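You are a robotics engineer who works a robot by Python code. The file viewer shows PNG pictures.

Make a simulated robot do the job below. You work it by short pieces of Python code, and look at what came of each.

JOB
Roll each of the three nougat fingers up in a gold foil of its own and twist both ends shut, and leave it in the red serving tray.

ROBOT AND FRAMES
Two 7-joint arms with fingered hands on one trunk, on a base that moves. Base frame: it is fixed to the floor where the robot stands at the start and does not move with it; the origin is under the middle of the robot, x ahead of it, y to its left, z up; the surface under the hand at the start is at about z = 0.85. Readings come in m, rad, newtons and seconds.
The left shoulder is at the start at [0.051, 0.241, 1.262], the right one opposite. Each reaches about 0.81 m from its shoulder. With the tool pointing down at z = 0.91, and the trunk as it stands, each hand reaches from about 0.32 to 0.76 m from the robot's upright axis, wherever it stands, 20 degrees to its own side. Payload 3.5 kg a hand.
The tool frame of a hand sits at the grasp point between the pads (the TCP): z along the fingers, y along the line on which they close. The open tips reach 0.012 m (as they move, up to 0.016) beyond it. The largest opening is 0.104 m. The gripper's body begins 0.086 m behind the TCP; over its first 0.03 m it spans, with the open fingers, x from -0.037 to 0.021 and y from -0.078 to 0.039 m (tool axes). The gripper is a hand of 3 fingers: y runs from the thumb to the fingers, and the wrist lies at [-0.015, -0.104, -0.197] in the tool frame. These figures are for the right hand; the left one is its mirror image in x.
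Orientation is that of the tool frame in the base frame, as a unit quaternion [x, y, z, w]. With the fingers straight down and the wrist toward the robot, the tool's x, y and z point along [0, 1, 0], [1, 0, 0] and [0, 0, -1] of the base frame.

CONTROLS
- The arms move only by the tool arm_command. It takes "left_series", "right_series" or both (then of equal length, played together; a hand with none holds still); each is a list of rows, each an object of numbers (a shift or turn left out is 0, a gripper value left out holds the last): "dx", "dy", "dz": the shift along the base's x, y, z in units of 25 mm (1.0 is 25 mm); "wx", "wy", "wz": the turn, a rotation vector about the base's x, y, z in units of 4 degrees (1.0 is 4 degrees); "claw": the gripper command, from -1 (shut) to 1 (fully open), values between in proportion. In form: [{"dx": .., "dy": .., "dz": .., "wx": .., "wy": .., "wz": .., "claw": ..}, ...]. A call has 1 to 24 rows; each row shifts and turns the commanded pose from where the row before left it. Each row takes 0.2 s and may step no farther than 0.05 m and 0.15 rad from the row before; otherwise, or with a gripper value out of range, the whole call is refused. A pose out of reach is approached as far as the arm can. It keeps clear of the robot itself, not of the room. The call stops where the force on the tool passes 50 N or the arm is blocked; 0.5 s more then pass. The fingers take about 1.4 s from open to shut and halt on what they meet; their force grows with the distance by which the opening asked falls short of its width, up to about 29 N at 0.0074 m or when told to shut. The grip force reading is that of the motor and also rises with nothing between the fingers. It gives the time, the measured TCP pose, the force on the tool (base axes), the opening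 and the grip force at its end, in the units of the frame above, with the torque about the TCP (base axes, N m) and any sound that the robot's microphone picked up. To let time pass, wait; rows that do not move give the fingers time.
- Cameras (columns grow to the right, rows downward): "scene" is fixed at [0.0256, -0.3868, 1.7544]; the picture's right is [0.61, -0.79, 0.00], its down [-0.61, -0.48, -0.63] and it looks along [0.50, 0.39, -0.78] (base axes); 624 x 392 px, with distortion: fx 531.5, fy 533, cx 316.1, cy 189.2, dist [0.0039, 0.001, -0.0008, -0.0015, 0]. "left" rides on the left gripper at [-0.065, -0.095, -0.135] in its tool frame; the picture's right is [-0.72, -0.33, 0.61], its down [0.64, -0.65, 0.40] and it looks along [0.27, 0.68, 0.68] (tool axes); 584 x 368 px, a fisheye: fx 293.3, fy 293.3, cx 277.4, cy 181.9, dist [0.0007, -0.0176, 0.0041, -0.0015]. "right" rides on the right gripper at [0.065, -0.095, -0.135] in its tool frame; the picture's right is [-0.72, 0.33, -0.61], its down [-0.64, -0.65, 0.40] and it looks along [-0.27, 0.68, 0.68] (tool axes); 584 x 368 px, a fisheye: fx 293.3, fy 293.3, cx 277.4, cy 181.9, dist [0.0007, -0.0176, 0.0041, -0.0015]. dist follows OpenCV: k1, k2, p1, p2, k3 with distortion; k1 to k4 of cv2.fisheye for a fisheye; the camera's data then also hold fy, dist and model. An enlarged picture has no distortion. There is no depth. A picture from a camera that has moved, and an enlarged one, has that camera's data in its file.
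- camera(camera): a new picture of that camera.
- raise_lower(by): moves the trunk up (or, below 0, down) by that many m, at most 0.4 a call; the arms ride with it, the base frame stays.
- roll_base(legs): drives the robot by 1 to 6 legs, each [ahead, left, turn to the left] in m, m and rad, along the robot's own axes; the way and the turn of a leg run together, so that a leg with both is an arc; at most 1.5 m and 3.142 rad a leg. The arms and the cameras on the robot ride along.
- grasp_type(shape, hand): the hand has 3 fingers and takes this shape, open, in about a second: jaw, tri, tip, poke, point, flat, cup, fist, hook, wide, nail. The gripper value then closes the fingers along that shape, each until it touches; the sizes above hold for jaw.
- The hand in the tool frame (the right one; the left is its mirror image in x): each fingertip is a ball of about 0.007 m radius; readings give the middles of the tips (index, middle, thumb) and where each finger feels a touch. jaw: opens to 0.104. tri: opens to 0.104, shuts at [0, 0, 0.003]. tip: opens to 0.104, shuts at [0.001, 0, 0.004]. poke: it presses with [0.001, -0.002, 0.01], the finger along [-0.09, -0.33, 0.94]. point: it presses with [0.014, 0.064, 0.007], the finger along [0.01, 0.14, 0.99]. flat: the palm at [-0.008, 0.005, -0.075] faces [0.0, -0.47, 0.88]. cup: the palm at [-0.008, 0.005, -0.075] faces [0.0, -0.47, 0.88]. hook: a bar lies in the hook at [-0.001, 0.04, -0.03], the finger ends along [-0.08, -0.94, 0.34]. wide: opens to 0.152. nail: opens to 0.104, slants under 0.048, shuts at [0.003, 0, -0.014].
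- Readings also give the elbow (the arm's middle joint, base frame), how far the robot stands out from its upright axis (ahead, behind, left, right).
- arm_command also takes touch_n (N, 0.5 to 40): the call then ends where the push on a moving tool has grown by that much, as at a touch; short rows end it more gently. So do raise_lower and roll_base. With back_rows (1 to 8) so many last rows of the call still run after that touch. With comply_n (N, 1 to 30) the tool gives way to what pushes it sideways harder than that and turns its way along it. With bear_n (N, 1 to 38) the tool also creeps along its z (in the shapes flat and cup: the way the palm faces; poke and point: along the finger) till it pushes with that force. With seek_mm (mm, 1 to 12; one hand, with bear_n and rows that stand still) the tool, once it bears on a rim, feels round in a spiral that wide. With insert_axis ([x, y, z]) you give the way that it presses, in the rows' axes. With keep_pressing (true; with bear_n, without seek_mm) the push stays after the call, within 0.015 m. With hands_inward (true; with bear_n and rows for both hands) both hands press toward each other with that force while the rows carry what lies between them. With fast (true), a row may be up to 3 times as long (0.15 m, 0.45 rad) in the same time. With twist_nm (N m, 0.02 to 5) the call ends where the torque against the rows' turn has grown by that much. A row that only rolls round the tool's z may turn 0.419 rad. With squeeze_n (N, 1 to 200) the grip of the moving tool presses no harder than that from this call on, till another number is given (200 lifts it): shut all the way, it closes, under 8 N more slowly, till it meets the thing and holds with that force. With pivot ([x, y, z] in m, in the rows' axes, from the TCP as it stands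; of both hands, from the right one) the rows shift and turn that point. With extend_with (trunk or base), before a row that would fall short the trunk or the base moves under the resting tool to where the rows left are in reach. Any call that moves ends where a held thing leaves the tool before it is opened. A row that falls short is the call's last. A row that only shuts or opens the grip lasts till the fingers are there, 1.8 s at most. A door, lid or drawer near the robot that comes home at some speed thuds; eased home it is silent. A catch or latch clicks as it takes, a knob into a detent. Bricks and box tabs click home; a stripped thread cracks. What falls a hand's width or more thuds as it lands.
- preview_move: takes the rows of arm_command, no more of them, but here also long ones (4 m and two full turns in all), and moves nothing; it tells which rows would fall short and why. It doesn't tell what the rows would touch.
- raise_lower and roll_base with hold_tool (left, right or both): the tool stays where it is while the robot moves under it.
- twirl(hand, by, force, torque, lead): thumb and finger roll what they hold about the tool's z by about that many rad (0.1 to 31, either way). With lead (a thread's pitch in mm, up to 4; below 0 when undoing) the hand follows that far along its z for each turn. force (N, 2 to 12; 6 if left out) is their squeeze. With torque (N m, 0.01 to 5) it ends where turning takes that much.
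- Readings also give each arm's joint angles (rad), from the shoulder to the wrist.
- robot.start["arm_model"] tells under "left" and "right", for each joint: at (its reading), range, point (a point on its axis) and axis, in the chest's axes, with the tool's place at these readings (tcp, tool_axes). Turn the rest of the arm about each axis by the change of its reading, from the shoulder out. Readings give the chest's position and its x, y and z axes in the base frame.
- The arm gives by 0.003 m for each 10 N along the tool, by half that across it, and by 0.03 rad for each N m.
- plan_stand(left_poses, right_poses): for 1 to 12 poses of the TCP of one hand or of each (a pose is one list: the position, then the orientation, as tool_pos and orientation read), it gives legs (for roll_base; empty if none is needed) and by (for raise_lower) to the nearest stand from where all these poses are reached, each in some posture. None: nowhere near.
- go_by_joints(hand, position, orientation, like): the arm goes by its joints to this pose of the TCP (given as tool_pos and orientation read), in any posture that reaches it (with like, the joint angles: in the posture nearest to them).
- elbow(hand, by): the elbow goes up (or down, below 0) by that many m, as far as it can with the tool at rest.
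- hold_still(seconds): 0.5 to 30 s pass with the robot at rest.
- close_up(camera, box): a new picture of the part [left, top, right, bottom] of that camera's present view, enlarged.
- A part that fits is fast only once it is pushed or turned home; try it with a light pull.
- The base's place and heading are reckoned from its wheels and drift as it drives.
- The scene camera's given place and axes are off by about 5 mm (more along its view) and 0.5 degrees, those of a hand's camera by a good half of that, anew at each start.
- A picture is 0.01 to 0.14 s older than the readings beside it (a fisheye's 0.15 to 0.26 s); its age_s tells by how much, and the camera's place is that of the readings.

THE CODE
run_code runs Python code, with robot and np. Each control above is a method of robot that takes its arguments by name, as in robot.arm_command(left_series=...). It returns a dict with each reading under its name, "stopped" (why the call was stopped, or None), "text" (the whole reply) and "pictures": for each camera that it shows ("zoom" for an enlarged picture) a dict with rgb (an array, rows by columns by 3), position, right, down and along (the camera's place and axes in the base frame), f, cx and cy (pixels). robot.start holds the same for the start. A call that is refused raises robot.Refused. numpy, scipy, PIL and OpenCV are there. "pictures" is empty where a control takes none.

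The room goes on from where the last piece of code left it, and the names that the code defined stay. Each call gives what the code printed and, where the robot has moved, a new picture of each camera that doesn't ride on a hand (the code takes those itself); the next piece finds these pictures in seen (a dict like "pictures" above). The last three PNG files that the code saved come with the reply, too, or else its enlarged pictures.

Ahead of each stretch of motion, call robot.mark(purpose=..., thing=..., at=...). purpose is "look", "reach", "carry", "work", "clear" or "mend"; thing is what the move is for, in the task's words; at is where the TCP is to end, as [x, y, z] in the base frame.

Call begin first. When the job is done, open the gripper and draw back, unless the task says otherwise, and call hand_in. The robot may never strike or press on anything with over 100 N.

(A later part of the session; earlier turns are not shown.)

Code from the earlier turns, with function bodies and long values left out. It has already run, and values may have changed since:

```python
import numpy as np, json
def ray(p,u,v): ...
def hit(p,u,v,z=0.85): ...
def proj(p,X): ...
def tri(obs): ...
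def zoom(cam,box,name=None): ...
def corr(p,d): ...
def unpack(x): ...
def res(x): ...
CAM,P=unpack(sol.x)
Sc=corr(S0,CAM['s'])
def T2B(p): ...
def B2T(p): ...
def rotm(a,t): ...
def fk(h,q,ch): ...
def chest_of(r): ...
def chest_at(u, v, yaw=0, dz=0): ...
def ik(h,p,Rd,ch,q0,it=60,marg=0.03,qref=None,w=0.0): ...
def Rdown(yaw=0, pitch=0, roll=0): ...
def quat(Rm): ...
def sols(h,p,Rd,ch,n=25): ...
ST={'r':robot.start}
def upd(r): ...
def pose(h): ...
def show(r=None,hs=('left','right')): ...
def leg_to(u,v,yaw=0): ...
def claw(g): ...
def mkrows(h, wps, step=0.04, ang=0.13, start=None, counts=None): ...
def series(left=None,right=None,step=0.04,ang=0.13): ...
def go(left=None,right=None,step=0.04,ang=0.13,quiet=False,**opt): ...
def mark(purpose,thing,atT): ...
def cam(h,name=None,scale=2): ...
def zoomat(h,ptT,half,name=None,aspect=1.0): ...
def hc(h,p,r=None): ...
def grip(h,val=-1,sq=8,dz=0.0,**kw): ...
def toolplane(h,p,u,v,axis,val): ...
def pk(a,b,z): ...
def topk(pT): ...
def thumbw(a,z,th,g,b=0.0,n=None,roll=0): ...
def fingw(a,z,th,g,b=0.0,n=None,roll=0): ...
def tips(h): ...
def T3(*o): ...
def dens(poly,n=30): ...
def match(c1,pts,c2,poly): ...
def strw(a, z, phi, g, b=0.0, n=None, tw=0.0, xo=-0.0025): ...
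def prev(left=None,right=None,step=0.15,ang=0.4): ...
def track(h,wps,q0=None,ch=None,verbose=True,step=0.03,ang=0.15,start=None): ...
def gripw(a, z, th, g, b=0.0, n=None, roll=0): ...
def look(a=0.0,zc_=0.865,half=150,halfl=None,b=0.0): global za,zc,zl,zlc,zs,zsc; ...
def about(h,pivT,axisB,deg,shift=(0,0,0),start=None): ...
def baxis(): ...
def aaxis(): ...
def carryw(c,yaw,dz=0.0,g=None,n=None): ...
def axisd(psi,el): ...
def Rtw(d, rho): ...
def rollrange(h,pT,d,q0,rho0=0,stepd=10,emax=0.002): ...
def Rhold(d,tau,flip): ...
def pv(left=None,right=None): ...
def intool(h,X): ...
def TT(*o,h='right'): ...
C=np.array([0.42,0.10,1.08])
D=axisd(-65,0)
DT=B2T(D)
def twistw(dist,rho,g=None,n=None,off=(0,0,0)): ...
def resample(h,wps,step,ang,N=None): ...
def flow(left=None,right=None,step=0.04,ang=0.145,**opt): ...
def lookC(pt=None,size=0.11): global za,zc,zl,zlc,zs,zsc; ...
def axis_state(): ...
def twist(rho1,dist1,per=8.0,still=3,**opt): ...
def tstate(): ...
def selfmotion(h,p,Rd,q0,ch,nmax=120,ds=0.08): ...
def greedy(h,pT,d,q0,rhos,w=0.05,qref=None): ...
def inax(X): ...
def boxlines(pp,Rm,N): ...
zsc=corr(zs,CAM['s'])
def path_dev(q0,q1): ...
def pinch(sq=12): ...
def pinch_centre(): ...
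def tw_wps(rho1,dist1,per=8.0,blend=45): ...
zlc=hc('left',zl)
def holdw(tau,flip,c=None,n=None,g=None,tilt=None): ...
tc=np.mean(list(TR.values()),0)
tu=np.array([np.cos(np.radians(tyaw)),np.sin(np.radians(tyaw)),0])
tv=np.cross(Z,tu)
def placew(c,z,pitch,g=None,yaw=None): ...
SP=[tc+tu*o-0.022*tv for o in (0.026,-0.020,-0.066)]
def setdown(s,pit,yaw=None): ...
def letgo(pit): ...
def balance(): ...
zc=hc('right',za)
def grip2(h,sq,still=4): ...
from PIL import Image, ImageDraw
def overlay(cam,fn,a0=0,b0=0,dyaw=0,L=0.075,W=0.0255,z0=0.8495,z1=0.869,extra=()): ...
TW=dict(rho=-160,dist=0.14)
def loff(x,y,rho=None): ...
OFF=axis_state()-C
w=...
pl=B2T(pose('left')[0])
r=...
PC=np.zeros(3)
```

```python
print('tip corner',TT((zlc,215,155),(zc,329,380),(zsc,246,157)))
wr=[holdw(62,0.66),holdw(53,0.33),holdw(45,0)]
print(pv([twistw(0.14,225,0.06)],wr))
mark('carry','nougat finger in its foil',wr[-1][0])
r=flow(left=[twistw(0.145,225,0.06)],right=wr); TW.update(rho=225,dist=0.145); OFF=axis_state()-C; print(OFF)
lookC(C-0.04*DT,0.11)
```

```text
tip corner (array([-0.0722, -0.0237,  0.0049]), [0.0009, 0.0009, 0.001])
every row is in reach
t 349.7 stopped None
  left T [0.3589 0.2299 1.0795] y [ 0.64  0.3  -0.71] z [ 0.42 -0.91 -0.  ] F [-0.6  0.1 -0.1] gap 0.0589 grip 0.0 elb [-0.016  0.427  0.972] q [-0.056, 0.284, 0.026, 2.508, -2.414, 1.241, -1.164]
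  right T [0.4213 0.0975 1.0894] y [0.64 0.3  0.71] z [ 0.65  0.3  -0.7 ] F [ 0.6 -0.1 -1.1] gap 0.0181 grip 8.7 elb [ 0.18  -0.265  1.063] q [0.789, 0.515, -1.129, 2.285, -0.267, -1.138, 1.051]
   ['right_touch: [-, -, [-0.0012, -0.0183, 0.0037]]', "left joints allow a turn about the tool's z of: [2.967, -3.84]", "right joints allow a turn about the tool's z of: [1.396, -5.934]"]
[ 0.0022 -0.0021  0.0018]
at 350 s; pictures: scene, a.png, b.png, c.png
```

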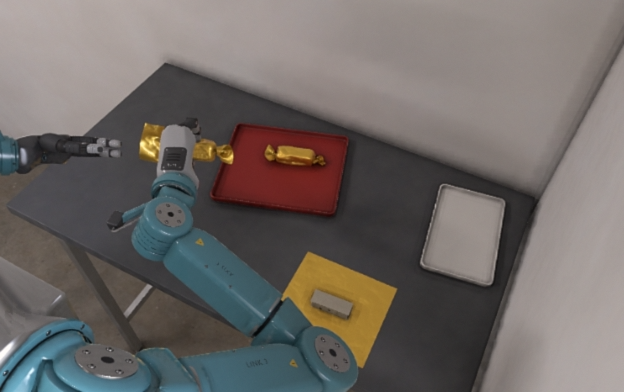

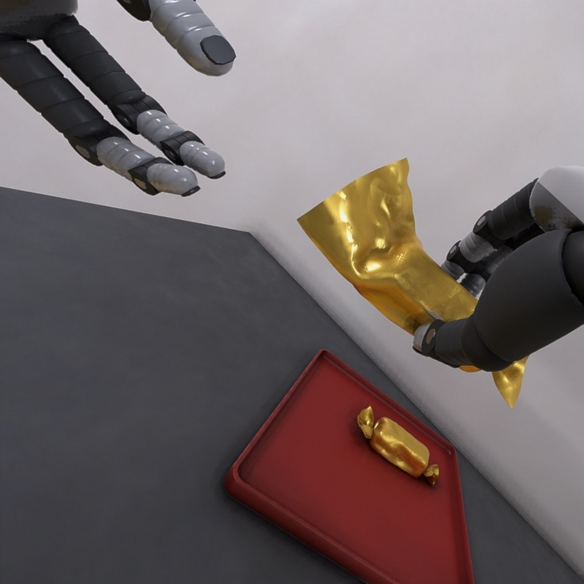

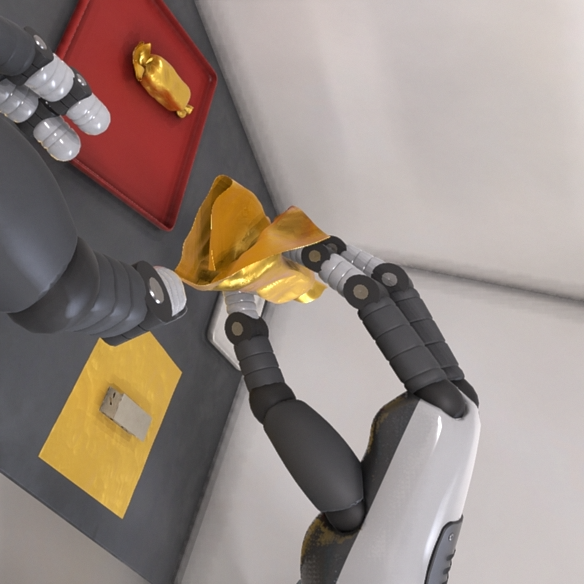

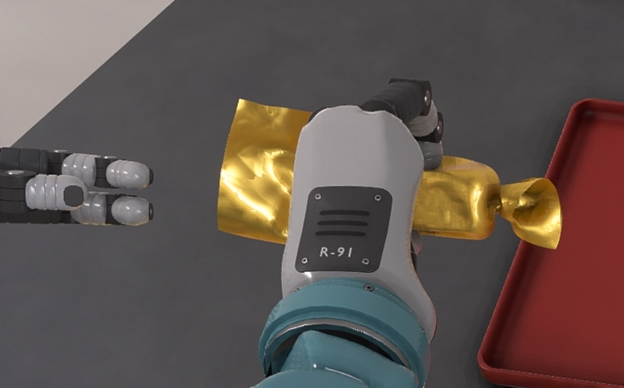

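```python
print('fold',TT((zc,297,220),(zlc,176,270),(zsc,217,230)),TT((zc,297,220),(zlc,176,270),(zsc,217,230),h='left'))
print('free corner',TT((zc,407,158),(zlc,330,235),(zsc,239,99)),TT((zc,407,158),(zlc,330,235),(zsc,239,99),h='left'))
print('neck1',[toolplane('right',zsc,499,203,2,z_).round(4) for z_ in (0.006,0.014)])
zB=zoomat('left',C-0.075*DT,50,'b.png'); cB=hc('left',zB)
zA=zoomat('right',C-0.06*DT,70,'a.png'); cA=hc('right',zA)
```

```text
fold (array([ 0.084 , -0.0217, -0.0036]), [0.0005, 0.0016, 0.0018]) (array([ 0.0145, -0.01  ,  0.0623]), [0.0005, 0.0016, 0.0018])
free corner (array([ 0.0678,  0.0387, -0.021 ]), [0.0003, 0.0008, 0.0008]) (array([-0.0458, -0.0279,  0.0783]), [0.0003, 0.0008, 0.0008])
neck1 [array([-0.0456, -0.007 ,  0.006 ]), array([-0.0438, -0.0074,  0.014 ])]
at 350 s; pictures: b.png, a.png
```

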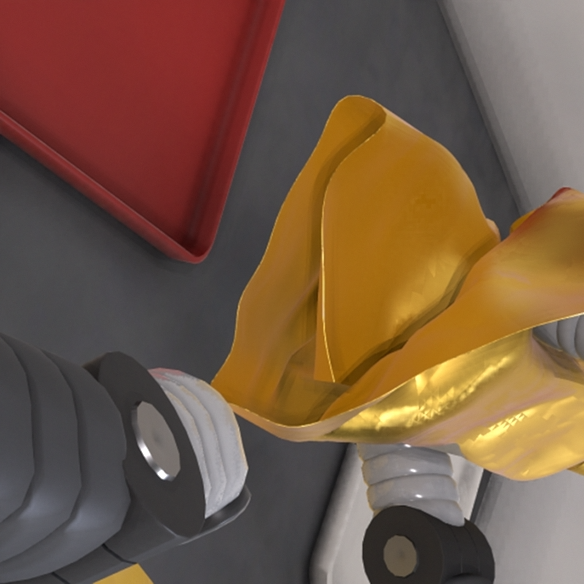

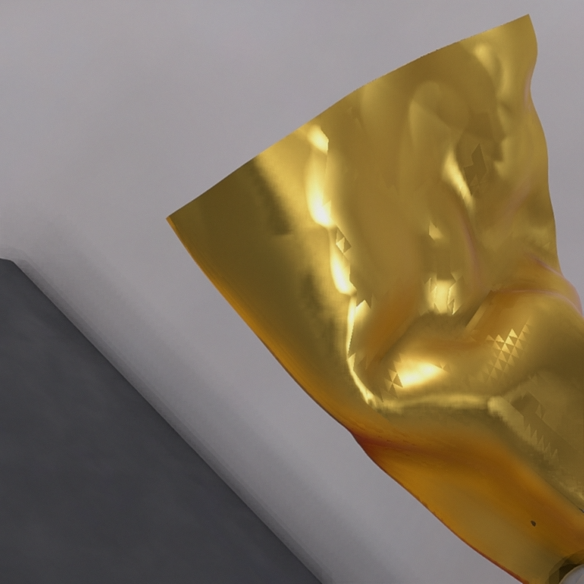

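```python
for zz in (0.055,0.063):
    print(zz,[toolplane('left',cB,u,v,2,zz).round(4).tolist() for u,v in ((350,97),(385,115),(322,215),(330,380),(240,310),(212,385),(300,440),(420,375))])
# outer flap's edge seen by two cameras: intersect the right camera's rays with the left camera's edge polyline
def edge_match(cam1,pts,cam2,poly,h='left'):
    out=[]
    P=np.vstack([np.linspace(poly[i],poly[i+1],30) for i in range(len(poly)-1)])
    for u,v in pts:
        best=min(((tri([(cam1,u,v),(cam2,a,b)])) for a,b in P),key=lambda t:t[1][0])
        out.append((intool(h,best[0]).tolist(),best[1][0]))
    return out
for o in edge_match(cA,[(167,218),(250,158),(320,115),(400,72),(470,38)],cB,[(212,385),(240,415),(290,440),(330,430),(420,375),(480,345),(584,315)]): print(o)
print(ST['r']['left_fingertips'], intool('left',T2B(axis_state())))
```

```text
0.055 [[-0.0279, 0.0092, 0.055], [-0.0306, 0.0037, 0.055], [-0.0152, -0.0026, 0.055], [-0.0043, -0.0219, 0.055], [0.0022, -0.0068, 0.055], [0.0111, -0.0132, 0.055], [0.0035, -0.0261, 0.055], [-0.0151, -0.0279, 0.055]]
0.063 [[-0.0264, 0.0136, 0.063], [-0.0292, 0.0079, 0.063], [-0.0132, 0.0012, 0.063], [-0.0018, -0.0189, 0.063], [0.0049, -0.0031, 0.063], [0.0142, -0.0097, 0.063], [0.0063, -0.0232, 0.063], [-0.0131, -0.0251, 0.063]]
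([0.0142, -0.0099, 0.0625], 0.0001)
([0.0071, -0.022, 0.0654], 0.0)
([-0.0048, -0.0232, 0.0674], 0.0)
([-0.0206, -0.0236, 0.0706], 0.0)
([-0.0331, -0.0265, 0.0743], 0.0001)
[[-0.0061, 0.037, 0.0043], [0.0105, 0.0374, 0.0043], [-0.0005, -0.0376, 0.0035]] [-0.0028 -0.0008  0.1463]
at 350 s; pictures: none, as the robot has not moved
```

```python
mark('reach','end of the gold foil',C+OFF-0.070*DT)
r=go(left=[twistw(0.10,225,0.062,2,loff(-0.005,-0.008)),twistw(0.071,225,0.058,2,loff(-0.005,-0.008)),twistw(0.0705,225,0.02,4,loff(-0.005,-0.004))],touch_n=4,quiet=True); tstate()
lookC(C-0.055*DT,0.08)
```

```text
t 357.1 None rho 225 dist 0.0716 lateral 0.0071 pull L 0.4 R 0.9 M 0.012 0.020 gap 0.0165 3.8 q [0.15, 0.218, -0.26, 2.407, -2.674, 1.262, -1.002]
    ['right_touch: [-, -, [-0.0007, -0.0178, 0.0044]]', "left joints allow a turn about the tool's z of: [2.967, -2.967]"]
at 357 s; pictures: scene, a.png, b.png, c.png
```

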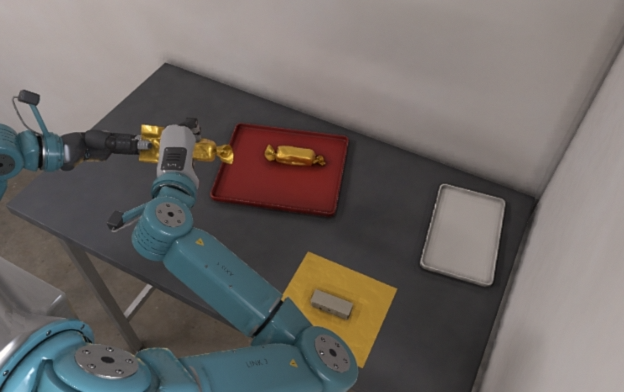

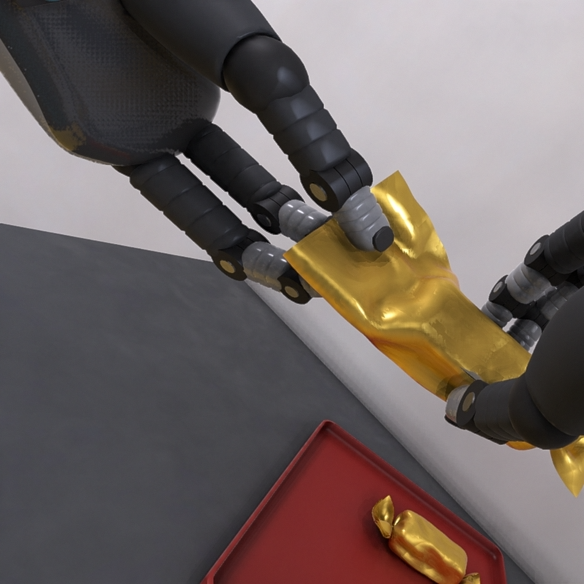

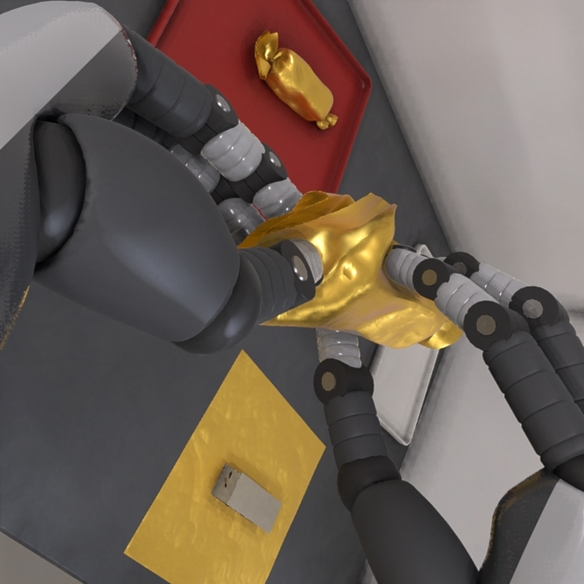

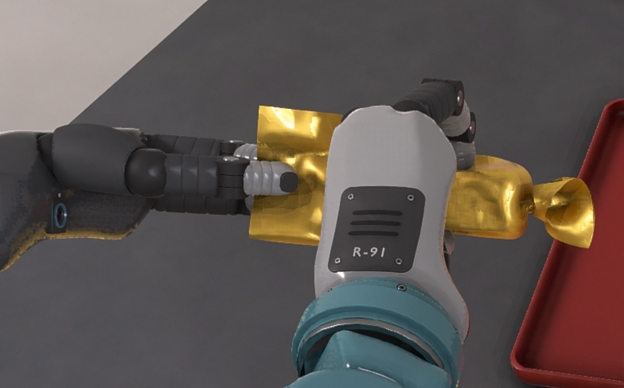

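```python
r=pinch(); PC=pinch_centre(); print(PC)
OFF=axis_state()-C
mark('work','end of the gold foil',C+OFF-0.057*DT)
def seg(r0,r1,d0,d1,per=8.0):
    n=int(np.ceil(abs(r1-r0)/per)); return [twistw(d0+(d1-d0)*i/n,r0+(r1-r0)*i/n,None,1,OFF-B2T(Rtw(D,r0+(r1-r0)*i/n)@PC)) for i in range(1,n+1)]
if r['left_grip_force']>6:
    w=tw_wps(135,0.068)+seg(135,45,0.068,0.063)
    r=go(left=w,quiet=True); TW.update(rho=45,dist=0.063); tstate()
lookC(C-0.05*DT,0.08)
```

```text
t 359.2 None rho 225 dist 0.0714 lateral 0.0071 pull L 0.3 R -1.0 M -0.005 0.023 gap 0.0 11.8 q [0.15, 0.218, -0.26, 2.407, -2.674, 1.262, -1.002]
    ['left_mean force: [0.07, -0.11, 0.01]', 'right_mean force: [-0.16, -0.18, -0.19]', 'right_touch: [-, -, [-0.0007, -0.0177, 0.0043]]', "left joints allow a turn about the tool's z of: [2.967, -2.967]"]
[[-0.0105, 0.0024, 0.0034], [0.0107, 0.0001, 0.0051], [-0.0006, -0.0068, 0.0054]]
[-0.0003 -0.0028  0.    ]
t 365.0 None rho 45 dist 0.0619 lateral 0.0026 pull L 0.8 R 0.5 M -0.002 -0.036 gap 0.0 12.0 q [0.382, 0.223, -0.161, 1.527, -0.895, 1.386, 0.831]
    ['right_touch: [-, -, [0.0012, -0.0173, 0.0037]]', "left joints allow a turn about the tool's z of: [3.316, -4.538]"]
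at 365 s; pictures: scene, a.png, b.png, c.png
```

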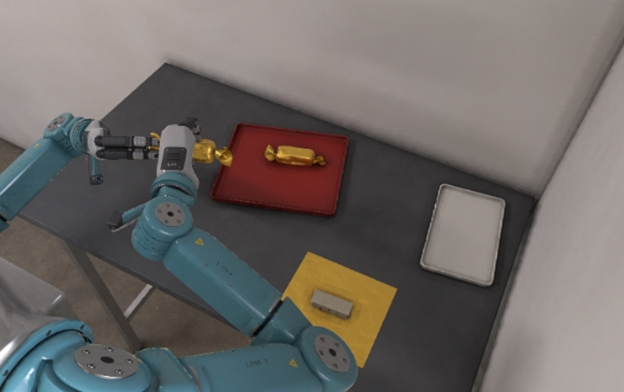

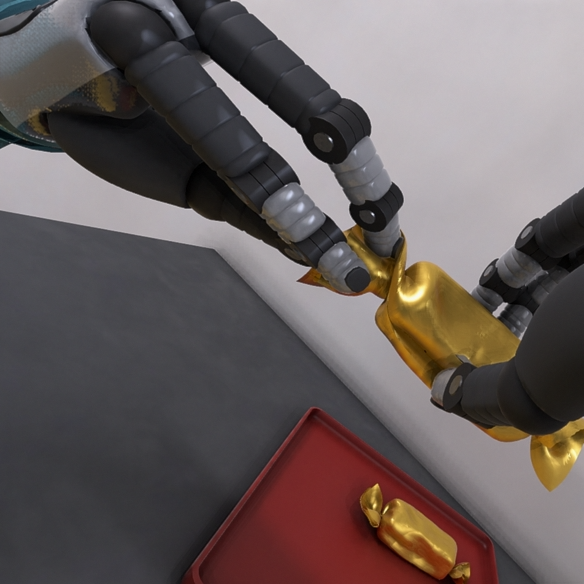

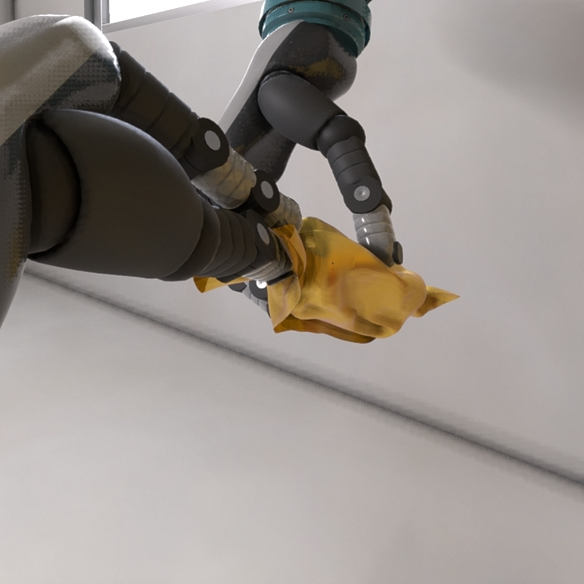

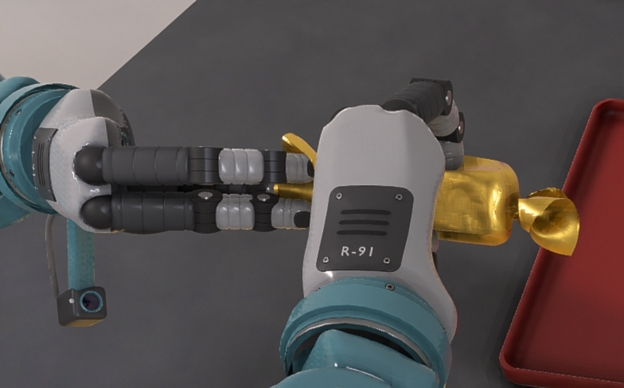

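```python
OFF=axis_state()-C
w=tw_wps(-45,0.0595)+seg(-45,-135,0.0595,0.0575)+seg(-135,-200,0.0575,0.057)+[(None,None,None,3)]
r=go(left=w,quiet=True); TW.update(rho=-200,dist=0.057); tstate()
lookC(C-0.045*DT,0.07)
```

```text
t 373.1 None rho -200 dist 0.0580 lateral 0.0023 pull L 0.2 R 1.1 M 0.051 -0.037 gap 0.0 12.2 q [0.475, 0.236, -0.171, 2.07, 1.185, -1.679, 2.95]
    ['left_mean force: [0.43, -0.64, -0.18]', 'right_mean force: [-0.35, 0.66, 0.7]', 'right_touch: [[0.0056, 0.0094, 0.0041], -, [0.0013, -0.0172, 0.0038]]', "left joints allow a turn about the tool's z of: [6.283, -0.175]"]
at 373 s; pictures: scene, a.png, b.png, c.png
```

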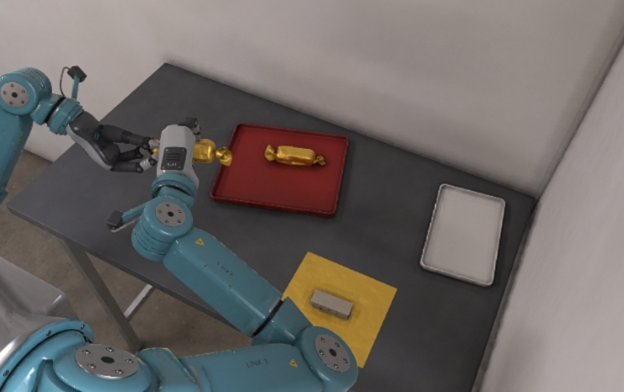

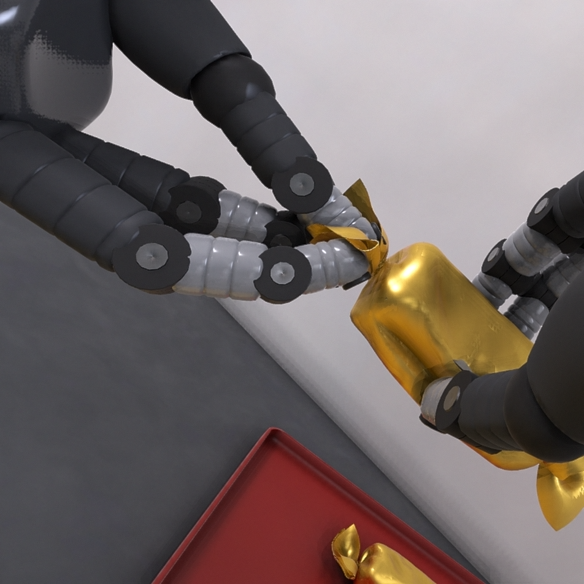

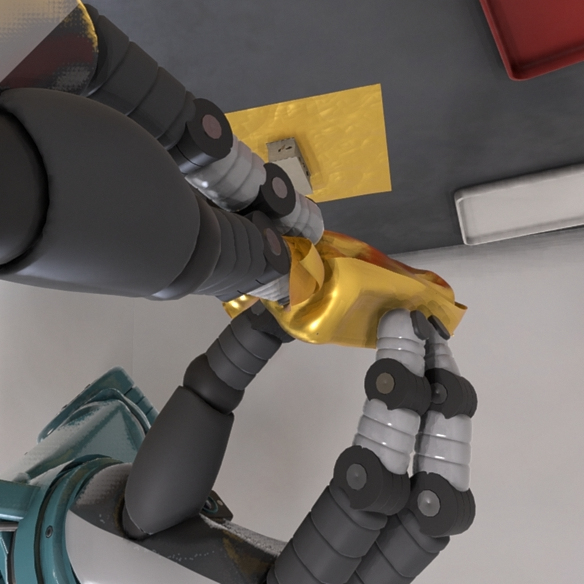

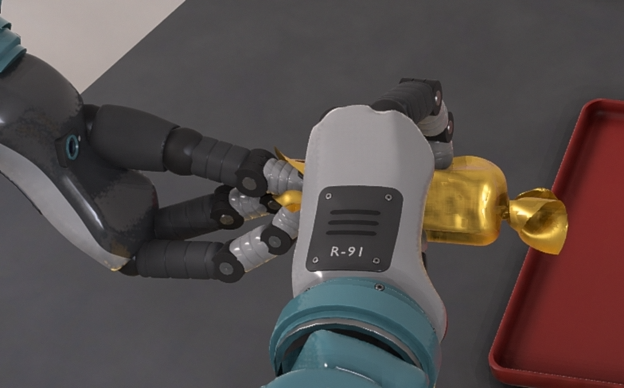

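```python
def clearview(p,Rm,tg):
    o=T2B(p)+Rm@np.array([-0.065,-0.095,-0.135]); out=[]
    th=np.linspace([0,-0.03,-0.11],[0,-0.05,-0.06],8).tolist()+np.linspace([0,-0.05,-0.06],[0,-0.038,0.004],8).tolist()
    fi=np.linspace([0,0.02,-0.09],[0,0.055,-0.04],8).tolist()+np.linspace([0,0.055,-0.04],[0,0.037,0.004],8).tolist()
    P=T2B(p)+np.array(th+fi)@Rm.T
    d=T2B(tg)-o; d/=np.linalg.norm(d); q=P-o; dist=np.linalg.norm(q-np.outer(q@d,d),axis=1)
    al=Rm@np.array([0.27,0.68,0.68]); rt=Rm@np.array([-0.72,-0.33,0.61]); dn=Rm@np.array([0.64,-0.65,0.40])
    return round(dist.min(),3), np.degrees(np.arctan2(d@rt,d@al)).round(), np.degrees(np.arctan2(d@dn,d@al)).round()
for rho in (-140,-160,-170,-185,-200):
    for dist in (0.2,0.26):
        w=twistw(dist,rho,0.06,off=(0,0,0.02)); print(rho,dist,w[0].round(3),[clearview(w[0],w[1],t) for t in ((0.33,0.10,0.86),(0.33,0.03,0.86),(0.33,-0.05,0.86))])
mark('clear','end of the gold foil',C-0.2*DT)
pl=B2T(pose('left')[0])
r=go(left=[(pl-0.002*DT,None,0.02,3),(pl-0.012*DT,None,0.036,2),(pl-0.05*DT,None,0.04,2),twistw(0.15,-190,0.055,2,(0,0,0.008)),twistw(0.22,-180,0.06,2,(0,0,0.02))],quiet=True); PC=np.zeros(3); TW.update(rho=-180,dist=0.22); tstate()
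lookC(C,0.10)
```

```text
-140 0.2 [0.335 0.281 1.1  ] [(np.float64(0.004), np.float64(-13.0), np.float64(19.0)), (np.float64(0.002), np.float64(-8.0), np.float64(24.0)), (np.float64(0.01), np.float64(-4.0), np.float64(27.0))]
-140 0.26 [0.31  0.336 1.1  ] [(np.float64(0.006), np.float64(-7.0), np.float64(20.0)), (np.float64(0.003), np.float64(-4.0), np.float64(24.0)), (np.float64(0.012), np.float64(0.0), np.float64(28.0))]
-160 0.2 [0.335 0.281 1.1  ] [(np.float64(0.021), np.float64(-9.0), np.float64(9.0)), (np.float64(0.018), np.float64(-6.0), np.float64(14.0)), (np.float64(0.01), np.float64(-3.0), np.float64(18.0))]
-160 0.26 [0.31  0.336 1.1  ] [(np.float64(0.023), np.float64(-5.0), np.float64(11.0)), (np.float64(0.017), np.float64(-2.0), np.float64(15.0)), (np.float64(0.009), np.float64(1.0), np.float64(19.0))]
-170 0.2 [0.335 0.281 1.1  ] [(np.float64(0.014), np.float64(-7.0), np.float64(4.0)), (np.float64(0.022), np.float64(-4.0), np.float64(9.0)), (np.float64(0.02), np.float64(-2.0), np.float64(13.0))]
-170 0.26 [0.31  0.336 1.1  ] [(np.float64(0.011), np.float64(-2.0), np.float64(6.0)), (np.float64(0.026), np.float64(-0.0), np.float64(11.0)), (np.float64(0.019), np.float64(2.0), np.float64(14.0))]
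-185 0.2 [0.335 0.281 1.1  ] [(np.float64(0.013), np.float64(-3.0), np.float64(-3.0)), (np.float64(0.005), np.float64(-1.0), np.float64(2.0)), (np.float64(0.016), np.float64(1.0), np.float64(7.0))]
-185 0.26 [0.31  0.336 1.1  ] [(np.float64(0.016), np.float64(2.0), np.float64(0.0)), (np.float64(0.017), np.float64(3.0), np.float64(4.0)), (np.float64(0.029), np.float64(5.0), np.float64(8.0))]
-200 0.2 [0.335 0.281 1.1  ] [(np.float64(0.041), np.float64(3.0), np.float64(-9.0)), (np.float64(0.032), np.float64(4.0), np.float64(-4.0)), (np.float64(0.026), np.float64(6.0), np.float64(1.0))]
-200 0.26 [0.31  0.336 1.1  ] [(np.float64(0.042), np.float64(7.0), np.float64(-5.0)), (np.float64(0.036), np.float64(8.0), np.float64(-1.0)), (np.float64(0.035), np.float64(9.0), np.float64(3.0))]
t 376.8 None rho -180 dist 0.2218 lateral 0.0179 pull L -0.5 R 1.3 M -0.031 0.003 gap 0.0581 0.0 q [0.122, 0.511, 0.337, 2.372, 1.447, -1.707, 2.613]
    ['right_touch: [-, -, [0.0009, -0.0174, 0.0043]]', "left joints allow a turn about the tool's z of: [0.349, -0.524]"]
at 377 s; pictures: scene, a.png, b.png, c.png
```

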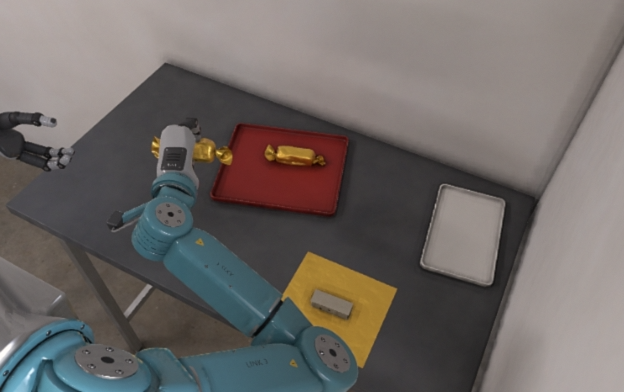

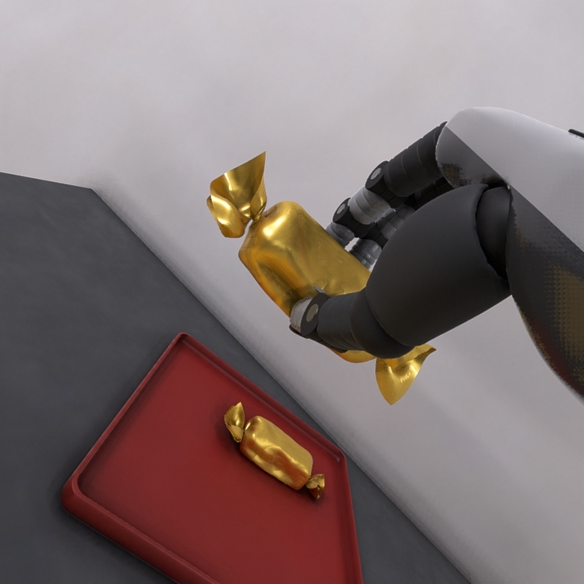

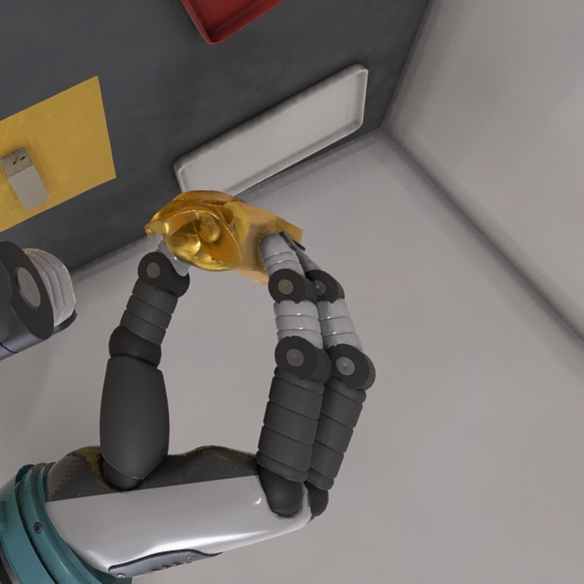

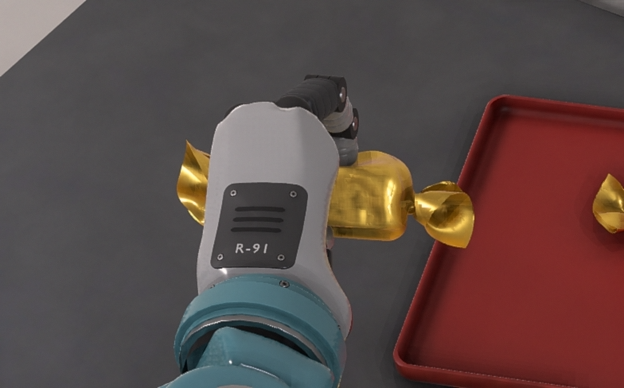

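```python
print('neck2',TT((zc,253,220),(zlc,207,228)), [toolplane('right',zc,253,220,1,y).round(4) for y in (-0.003,-0.006)])
print('tips1',TT((zc,392,404),(zsc,466,248)),TT((zc,436,349),(zsc,456,181)))
print('neck1',[toolplane('right',zsc,414,208,2,z_).round(4) for z_ in (-0.004,0.006)])
def ov_tool(cam,fn,nt,tilt,L=0.075,W=0.0255,H=0.0195):
    pp,Rm=pose('right'); Rn=Rm@rotm(np.array([0,1.,0]),-np.radians(tilt)); c=pp+Rm@np.array(nt)
    im=Image.fromarray(cam['rgb']).copy(); d=ImageDraw.Draw(im)
    P=lambda x,y,z: tuple(proj(cam,c+Rn@np.array([x,y,z]))[0])
    cs=[(-L/2,-W/2),(L/2,-W/2),(L/2,W/2),(-L/2,W/2)]
    for i in range(4):
        d.line([P(*cs[i],-H/2),P(*cs[(i+1)%4],-H/2)],fill=(0,255,255)); d.line([P(*cs[i],H/2),P(*cs[(i+1)%4],H/2)],fill=(0,120,255)); d.line([P(*cs[i],H/2),P(*cs[i],-H/2)],fill=(0,120,255))
    d.line([P(-0.06,0,0),P(0.06,0,0)],fill=(255,0,255)); im.save(fn)
ov_tool(zc,'a.png',(-0.002,-0.0047,0.006),0); ov_tool(zlc,'b.png',(-0.002,-0.0047,0.006),0); ov_tool(zsc,'c.png',(-0.002,-0.0047,0.006),0)
```

```text
neck2 (array([ 0.0432, -0.0035,  0.0047]), [0.0009, 0.0009]) [array([ 0.0432, -0.003 ,  0.0069]), array([ 0.0439, -0.006 ,  0.0024])]
tips1 (array([-0.0667, -0.029 ,  0.0192]), [0.0016, 0.0016]) (array([-0.0671,  0.001 , -0.0012]), [0.0014, 0.0014])
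neck1 [array([-0.0473, -0.0108, -0.004 ]), array([-0.0452, -0.0113,  0.006 ])]
at 377 s; pictures: a.png, b.png, c.png
```

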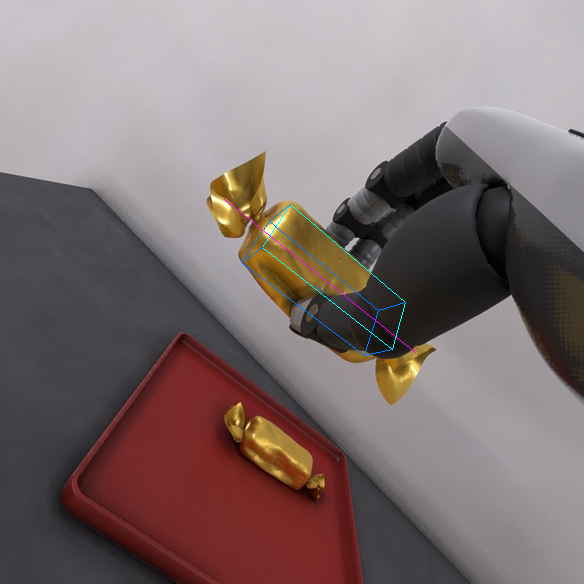

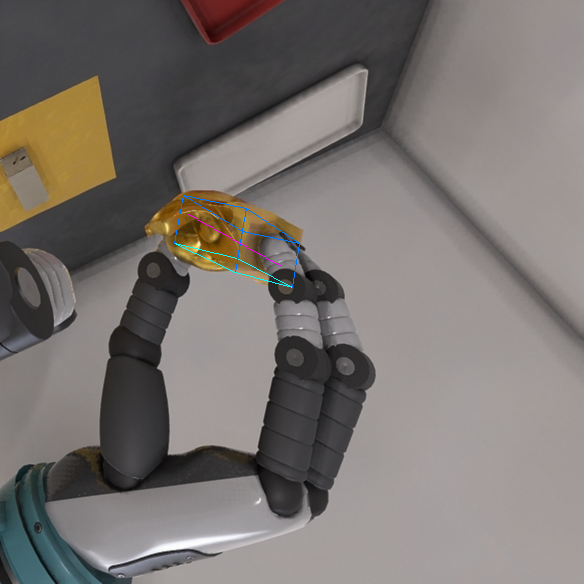

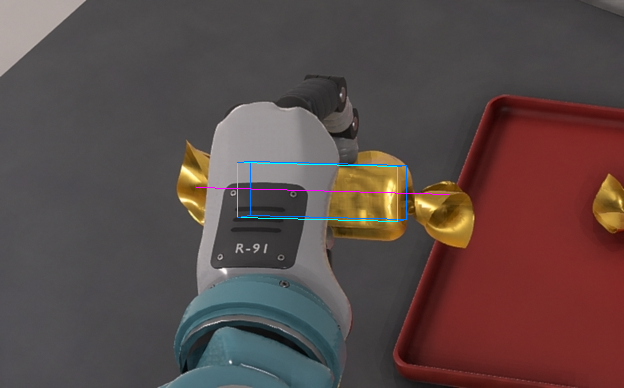

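```python
zt=zoom('scene',[200,110,370,225],'c.png'); ct=corr(zt,CAM['s'])
print(tc,tu,tv,SP)
def totray(X): 
    d=B2T(X)-np.array([tc[0],tc[1],0]); return np.array([d[:2]@tu[:2],d[:2]@tv[:2],B2T(X)[2]]).round(4)
print([totray(hit(Sc,u,v,0.868)).tolist() for u,v in ((237,125),(349,135),(336,214),(212,200))])
print([totray(hit(Sc,u,v,0.866)).tolist() for u,v in ((296,147),(295,165),(265,153),(326,162))])
```

```text
[0.6268 0.0408 0.8638] [0.9544 0.2986 0.    ] [-0.2986  0.9544  0.    ] [array([0.6582, 0.0275, 0.8638]), array([0.6143, 0.0138, 0.8638]), array([0.5704, 0.0001, 0.8638])]
[[0.1025, 0.1338, 0.868], [0.1168, -0.1325, 0.868], [-0.1143, -0.1371, 0.868], [-0.1243, 0.1259, 0.868]]
[[0.0591, -0.0177, 0.866], [0.0047, -0.0263, 0.866], [0.0283, 0.048, 0.866], [0.0258, -0.093, 0.866]]
at 377 s; pictures: c.png
```

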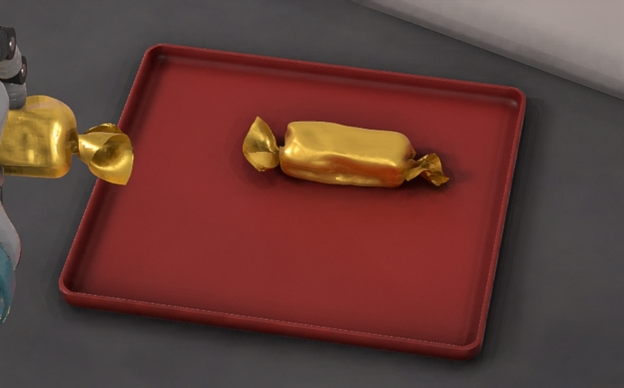

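```python
print([totray(hit(ct,u,v,0.868)).tolist() for u,v in ((152,47),(522,91),(478,352),(62,293))])
print([totray(hit(ct,u,v,0.872)).tolist() for u,v in ((345,124),(345,160))], totray(hit(ct,342,184,0.856)),[totray(hit(ct,u,v,0.864)).tolist() for u,v in ((280,155),(412,170))])
SP[1]=tc+tu*(-0.026)-0.018*tv; SP[2]=tc+tu*(-0.076)-0.014*tv
w=[placew((0.53,0.05),1.0,35),placew(SP[1],0.89,10)]
print(pv(None,w+[placew(SP[1],0.864,10)]))
```

```text
[[0.1063, 0.1328, 0.868], [0.1095, -0.129, 0.868], [-0.1156, -0.1333, 0.868], [-0.1163, 0.13, 0.868]]
[[0.0537, -0.0162, 0.872], [0.0216, -0.0227, 0.872]] [ 0.0143 -0.0217  0.856 ] [[0.0255, 0.0227, 0.864], [0.0278, -0.0667, 0.864]]
every row is in reach
at 377 s; pictures: scene
```

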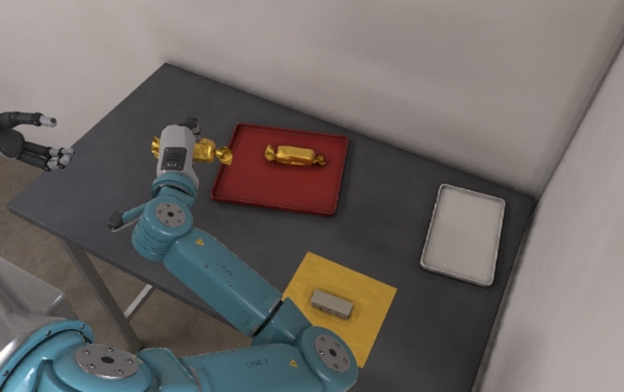

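```python
NT=np.array([-0.002,-0.0055,0.007]); TILT=0
mark('carry','wrapped nougat finger',placew(SP[1],0.865,10)[0])
r=flow(right=[placew((0.53,0.05),1.0,35),placew(SP[1],0.89,10)],quiet=True)
z=None
if not r['stopped']: z=setdown(SP[1],10)
zt=zoom('scene',[200,110,370,225],'c.png'); zA=zoomat('right',axis_state(),110,'a.png')
```

```text
t 382.5 stopped stopped in row 4 (right hand): the force on the tool changed by as much as was asked; the commanded pose now lies on the row's line, as far along as the tool got
  right T [0.6113 0.0191 0.874 ] y [0.94 0.3  0.17] z [ 0.16  0.05 -0.98] F [-0.1  0.4 -1. ] gap 0.0183 grip 8.7 elb [ 0.255 -0.184  1.114] q [1.094, 0.229, -1.222, 0.934, 0.593, -0.658, 0.583]
   ['right_touch: [[0.0057, 0.0082, 0.0045], -, [0.0003, -0.0169, 0.0038]]', "right joints allow a turn about the tool's z of: [1.047, -0.175]", "stopped in row 4 (right hand): the force on the tool changed by as much as was asked; the commanded pose now lies on the row's line, as far along as the tool got"]
nougat centre [0.6079 0.0159 0.8661]
at 383 s; pictures: scene, c.png, a.png
```

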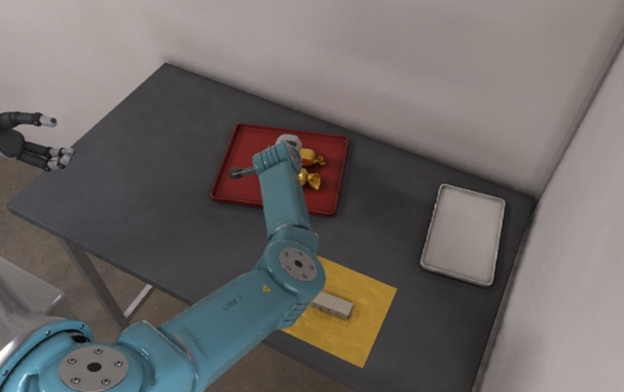

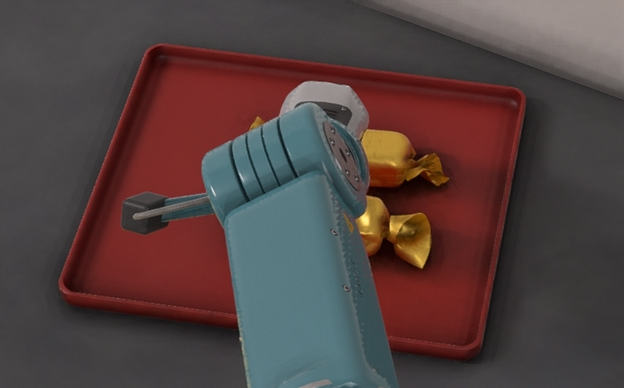

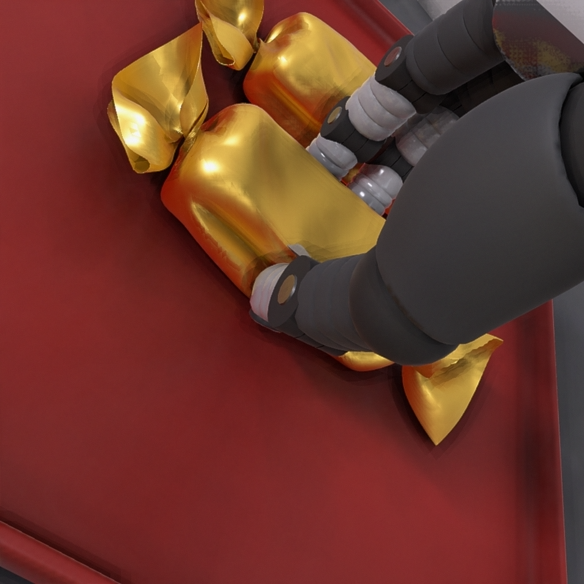

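```python
r=letgo(10)
zA=zoomat('right',(SP[1][0],SP[1][1],0.865),100,'a.png')
zf=zoom('scene',[255,240,415,375],'c.png'); cf=corr(zf,CAM['s'])
print(ST['r']['right_joint angles'])
```

```text
t 384.8 stopped None
  right T [0.599  0.0154 0.9196] y [0.94 0.3  0.17] z [ 0.16  0.05 -0.98] F [-0.7 -1.1  0.3] gap 0.0428 grip 0.1 elb [ 0.251 -0.212  1.121] q [1.115, 0.33, -1.189, 1.173, 0.583, -0.819, 0.635]
   ["right joints allow a turn about the tool's z of: [1.396, -0.873]"]
[1.115, 0.33, -1.189, 1.173, 0.583, -0.819, 0.635]
at 385 s; pictures: scene, a.png, c.png
```

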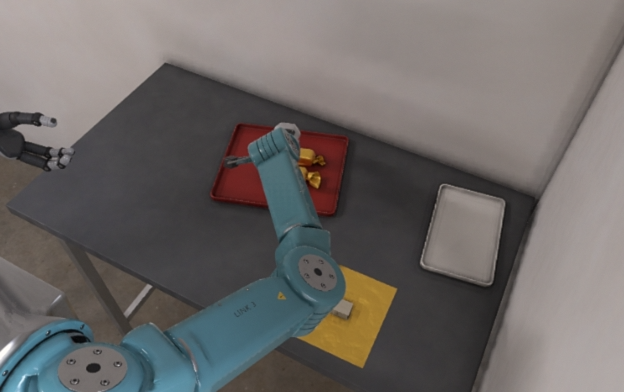

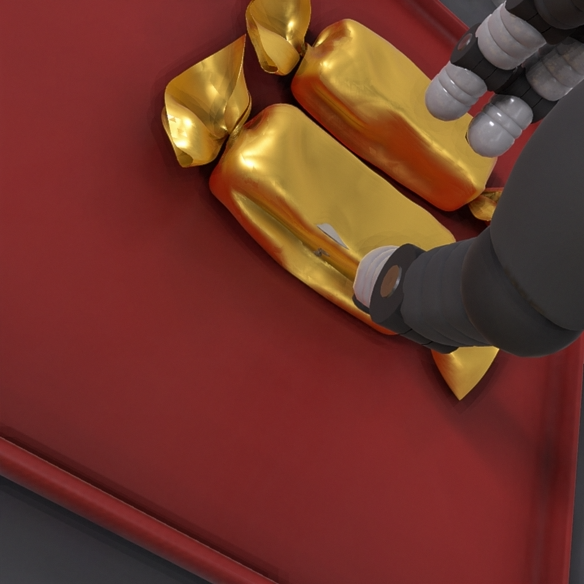

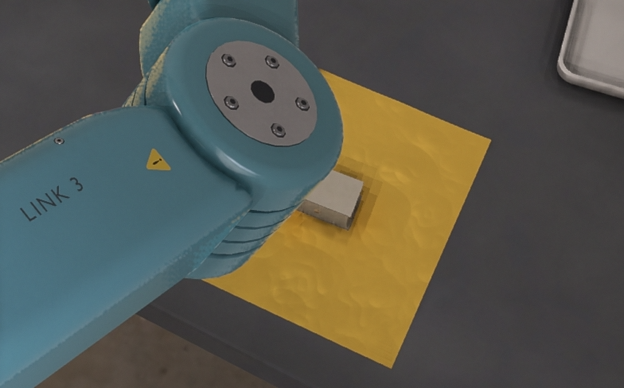

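```python
cA=hc('right',zA); X=hit(cA,328,240,0.874)
z2=zoomat('right',B2T(X),28,'a.png')
z3=zoomat('left',(0.375,-0.207,0.86),65,'b.png'); c3=hc('left',z3)
```

```text
at 385 s; pictures: a.png, b.png
```

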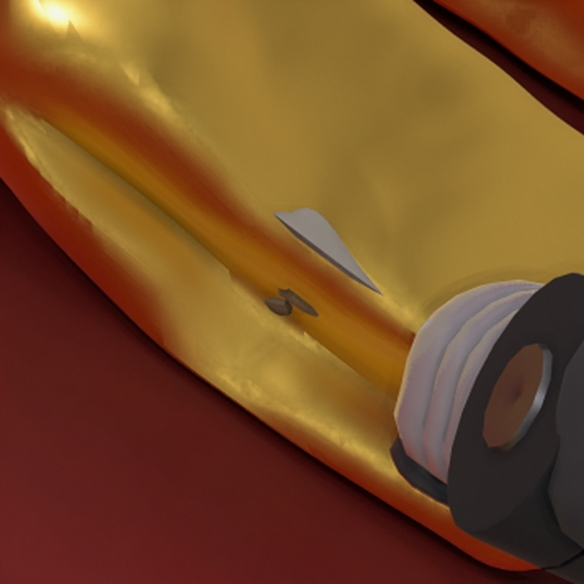

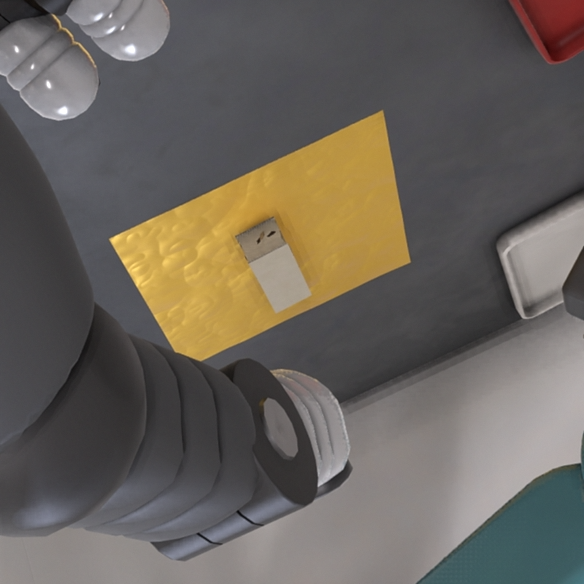

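```python
H=lambda c,u,v,z: B2T(hit(c,u,v,z))[:2].round(4).tolist()
print('foil left cam',[H(c3,u,v,0.8495) for u,v in ((109,239),(383,110),(410,262))])
print('foil scene',[H(cf,u,v,0.8495) for u,v in ((491,140),(392,368))])
print('nougat top left cam',[H(c3,u,v,0.869) for u,v in ((249,263),(287,243),(311,295),(275,313))])
print('tri',B2T(tri([(c3,311,295),(cf,364,182)])[0]),B2T(tri([(c3,275,313),(cf,350,217)])[0]),B2T(tri([(c3,410,262),(cf,491,140)])[0]))
r=ST['r']; ch=[k for k in r.keys() if 'chest' in k or 'elbow' in k or 'stand' in k]; print({k:r[k] for k in ch})
Sh=np.array([-0.009,-0.141,1.262])
def wristof(p,Rm): return B2T(T2B(p)+Rm@np.array([-0.015,-0.104,-0.197]))
def swiv(W,E):
    n=(W-Sh)/np.linalg.norm(W-Sh); dn=np.array([0,0,-1.]); dn-=n*(dn@n); dn/=np.linalg.norm(dn); o=np.cross(dn,n); e=E-Sh; return np.degrees(np.arctan2(e@o,e@dn)),np.linalg.norm(e),np.linalg.norm(W-E)
print(swiv(wristof(np.array([0.346,0.028,0.865]),Rdown(-1,0,0)),np.array([0.177,-0.255,1.05])), swiv(wristof(B2T(pose('right')[0]),pose('right')[1]),np.array([0.251,-0.212,1.121])))
```

```text
foil left cam [[0.2927, -0.1109], [0.4614, -0.1062], [0.4658, -0.2946]]
foil scene [[0.467, -0.2995], [0.2977, -0.3041]]
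nougat top left cam [[0.3599, -0.1655], [0.3847, -0.1626], [0.3901, -0.2364], [0.365, -0.2382]]
tri [ 0.3912 -0.2407  0.8673] [ 0.3657 -0.243   0.867 ] [ 0.4672 -0.2993  0.8477]
{'left_elbow': [-0.0561, 0.4958, 1.0087], 'right_elbow': [0.2852, -0.1639, 1.121], 'stands out': [0.715, 0.24, 0.463, 0.389], 'chest position': [-0.0413, 0.0944, 1.2649], 'chest axes': [[0.9804, 0.1775, -0.0849], [-0.1782, 0.984, 0.0001], [0.0836, 0.0151, 0.9964]]}
(np.float64(58.252896017942724), np.float64(0.3041973043930534), np.float64(0.2777381530144391)) (np.float64(65.14959935059008), np.float64(0.3041742921418574), np.float64(0.28211238485026396))
at 385 s; pictures: none, as the robot has not moved
```

```python
PK={'c':np.array([0.3757,-0.2045]),'yaw':3.0}
w=[(np.array([0.50,-0.06,0.945]),Rdown(8,6,0),0.04),gripw(0.008,0.915,0,0.038,b=0.03)]
print(pv(None,w+[gripw(0,0.857,0,0.038)]))
mark('reach','gold foil with the third nougat finger',pk(0,0,0.86))
r=flow(right=w); print(r['stands out'])
look(0,0.86)
```

```text
every row is in reach
t 386.8 stopped None
  right T [ 0.3824 -0.175   0.9199] y [1.   0.06 0.  ] z [ 0.  0. -1.] F [0.5 0.5 0.1] gap 0.0385 grip 0.0 elb [ 0.097 -0.408  1.16 ] q [0.78, 1.159, -1.107, 2.166, 0.546, -1.087, 1.066]
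   ["right joints allow a turn about the tool's z of: [1.92, -3.84]"]
[0.5, 0.24, 0.463, 0.577]
at 387 s; pictures: scene, a.png, b.png, c.png
```

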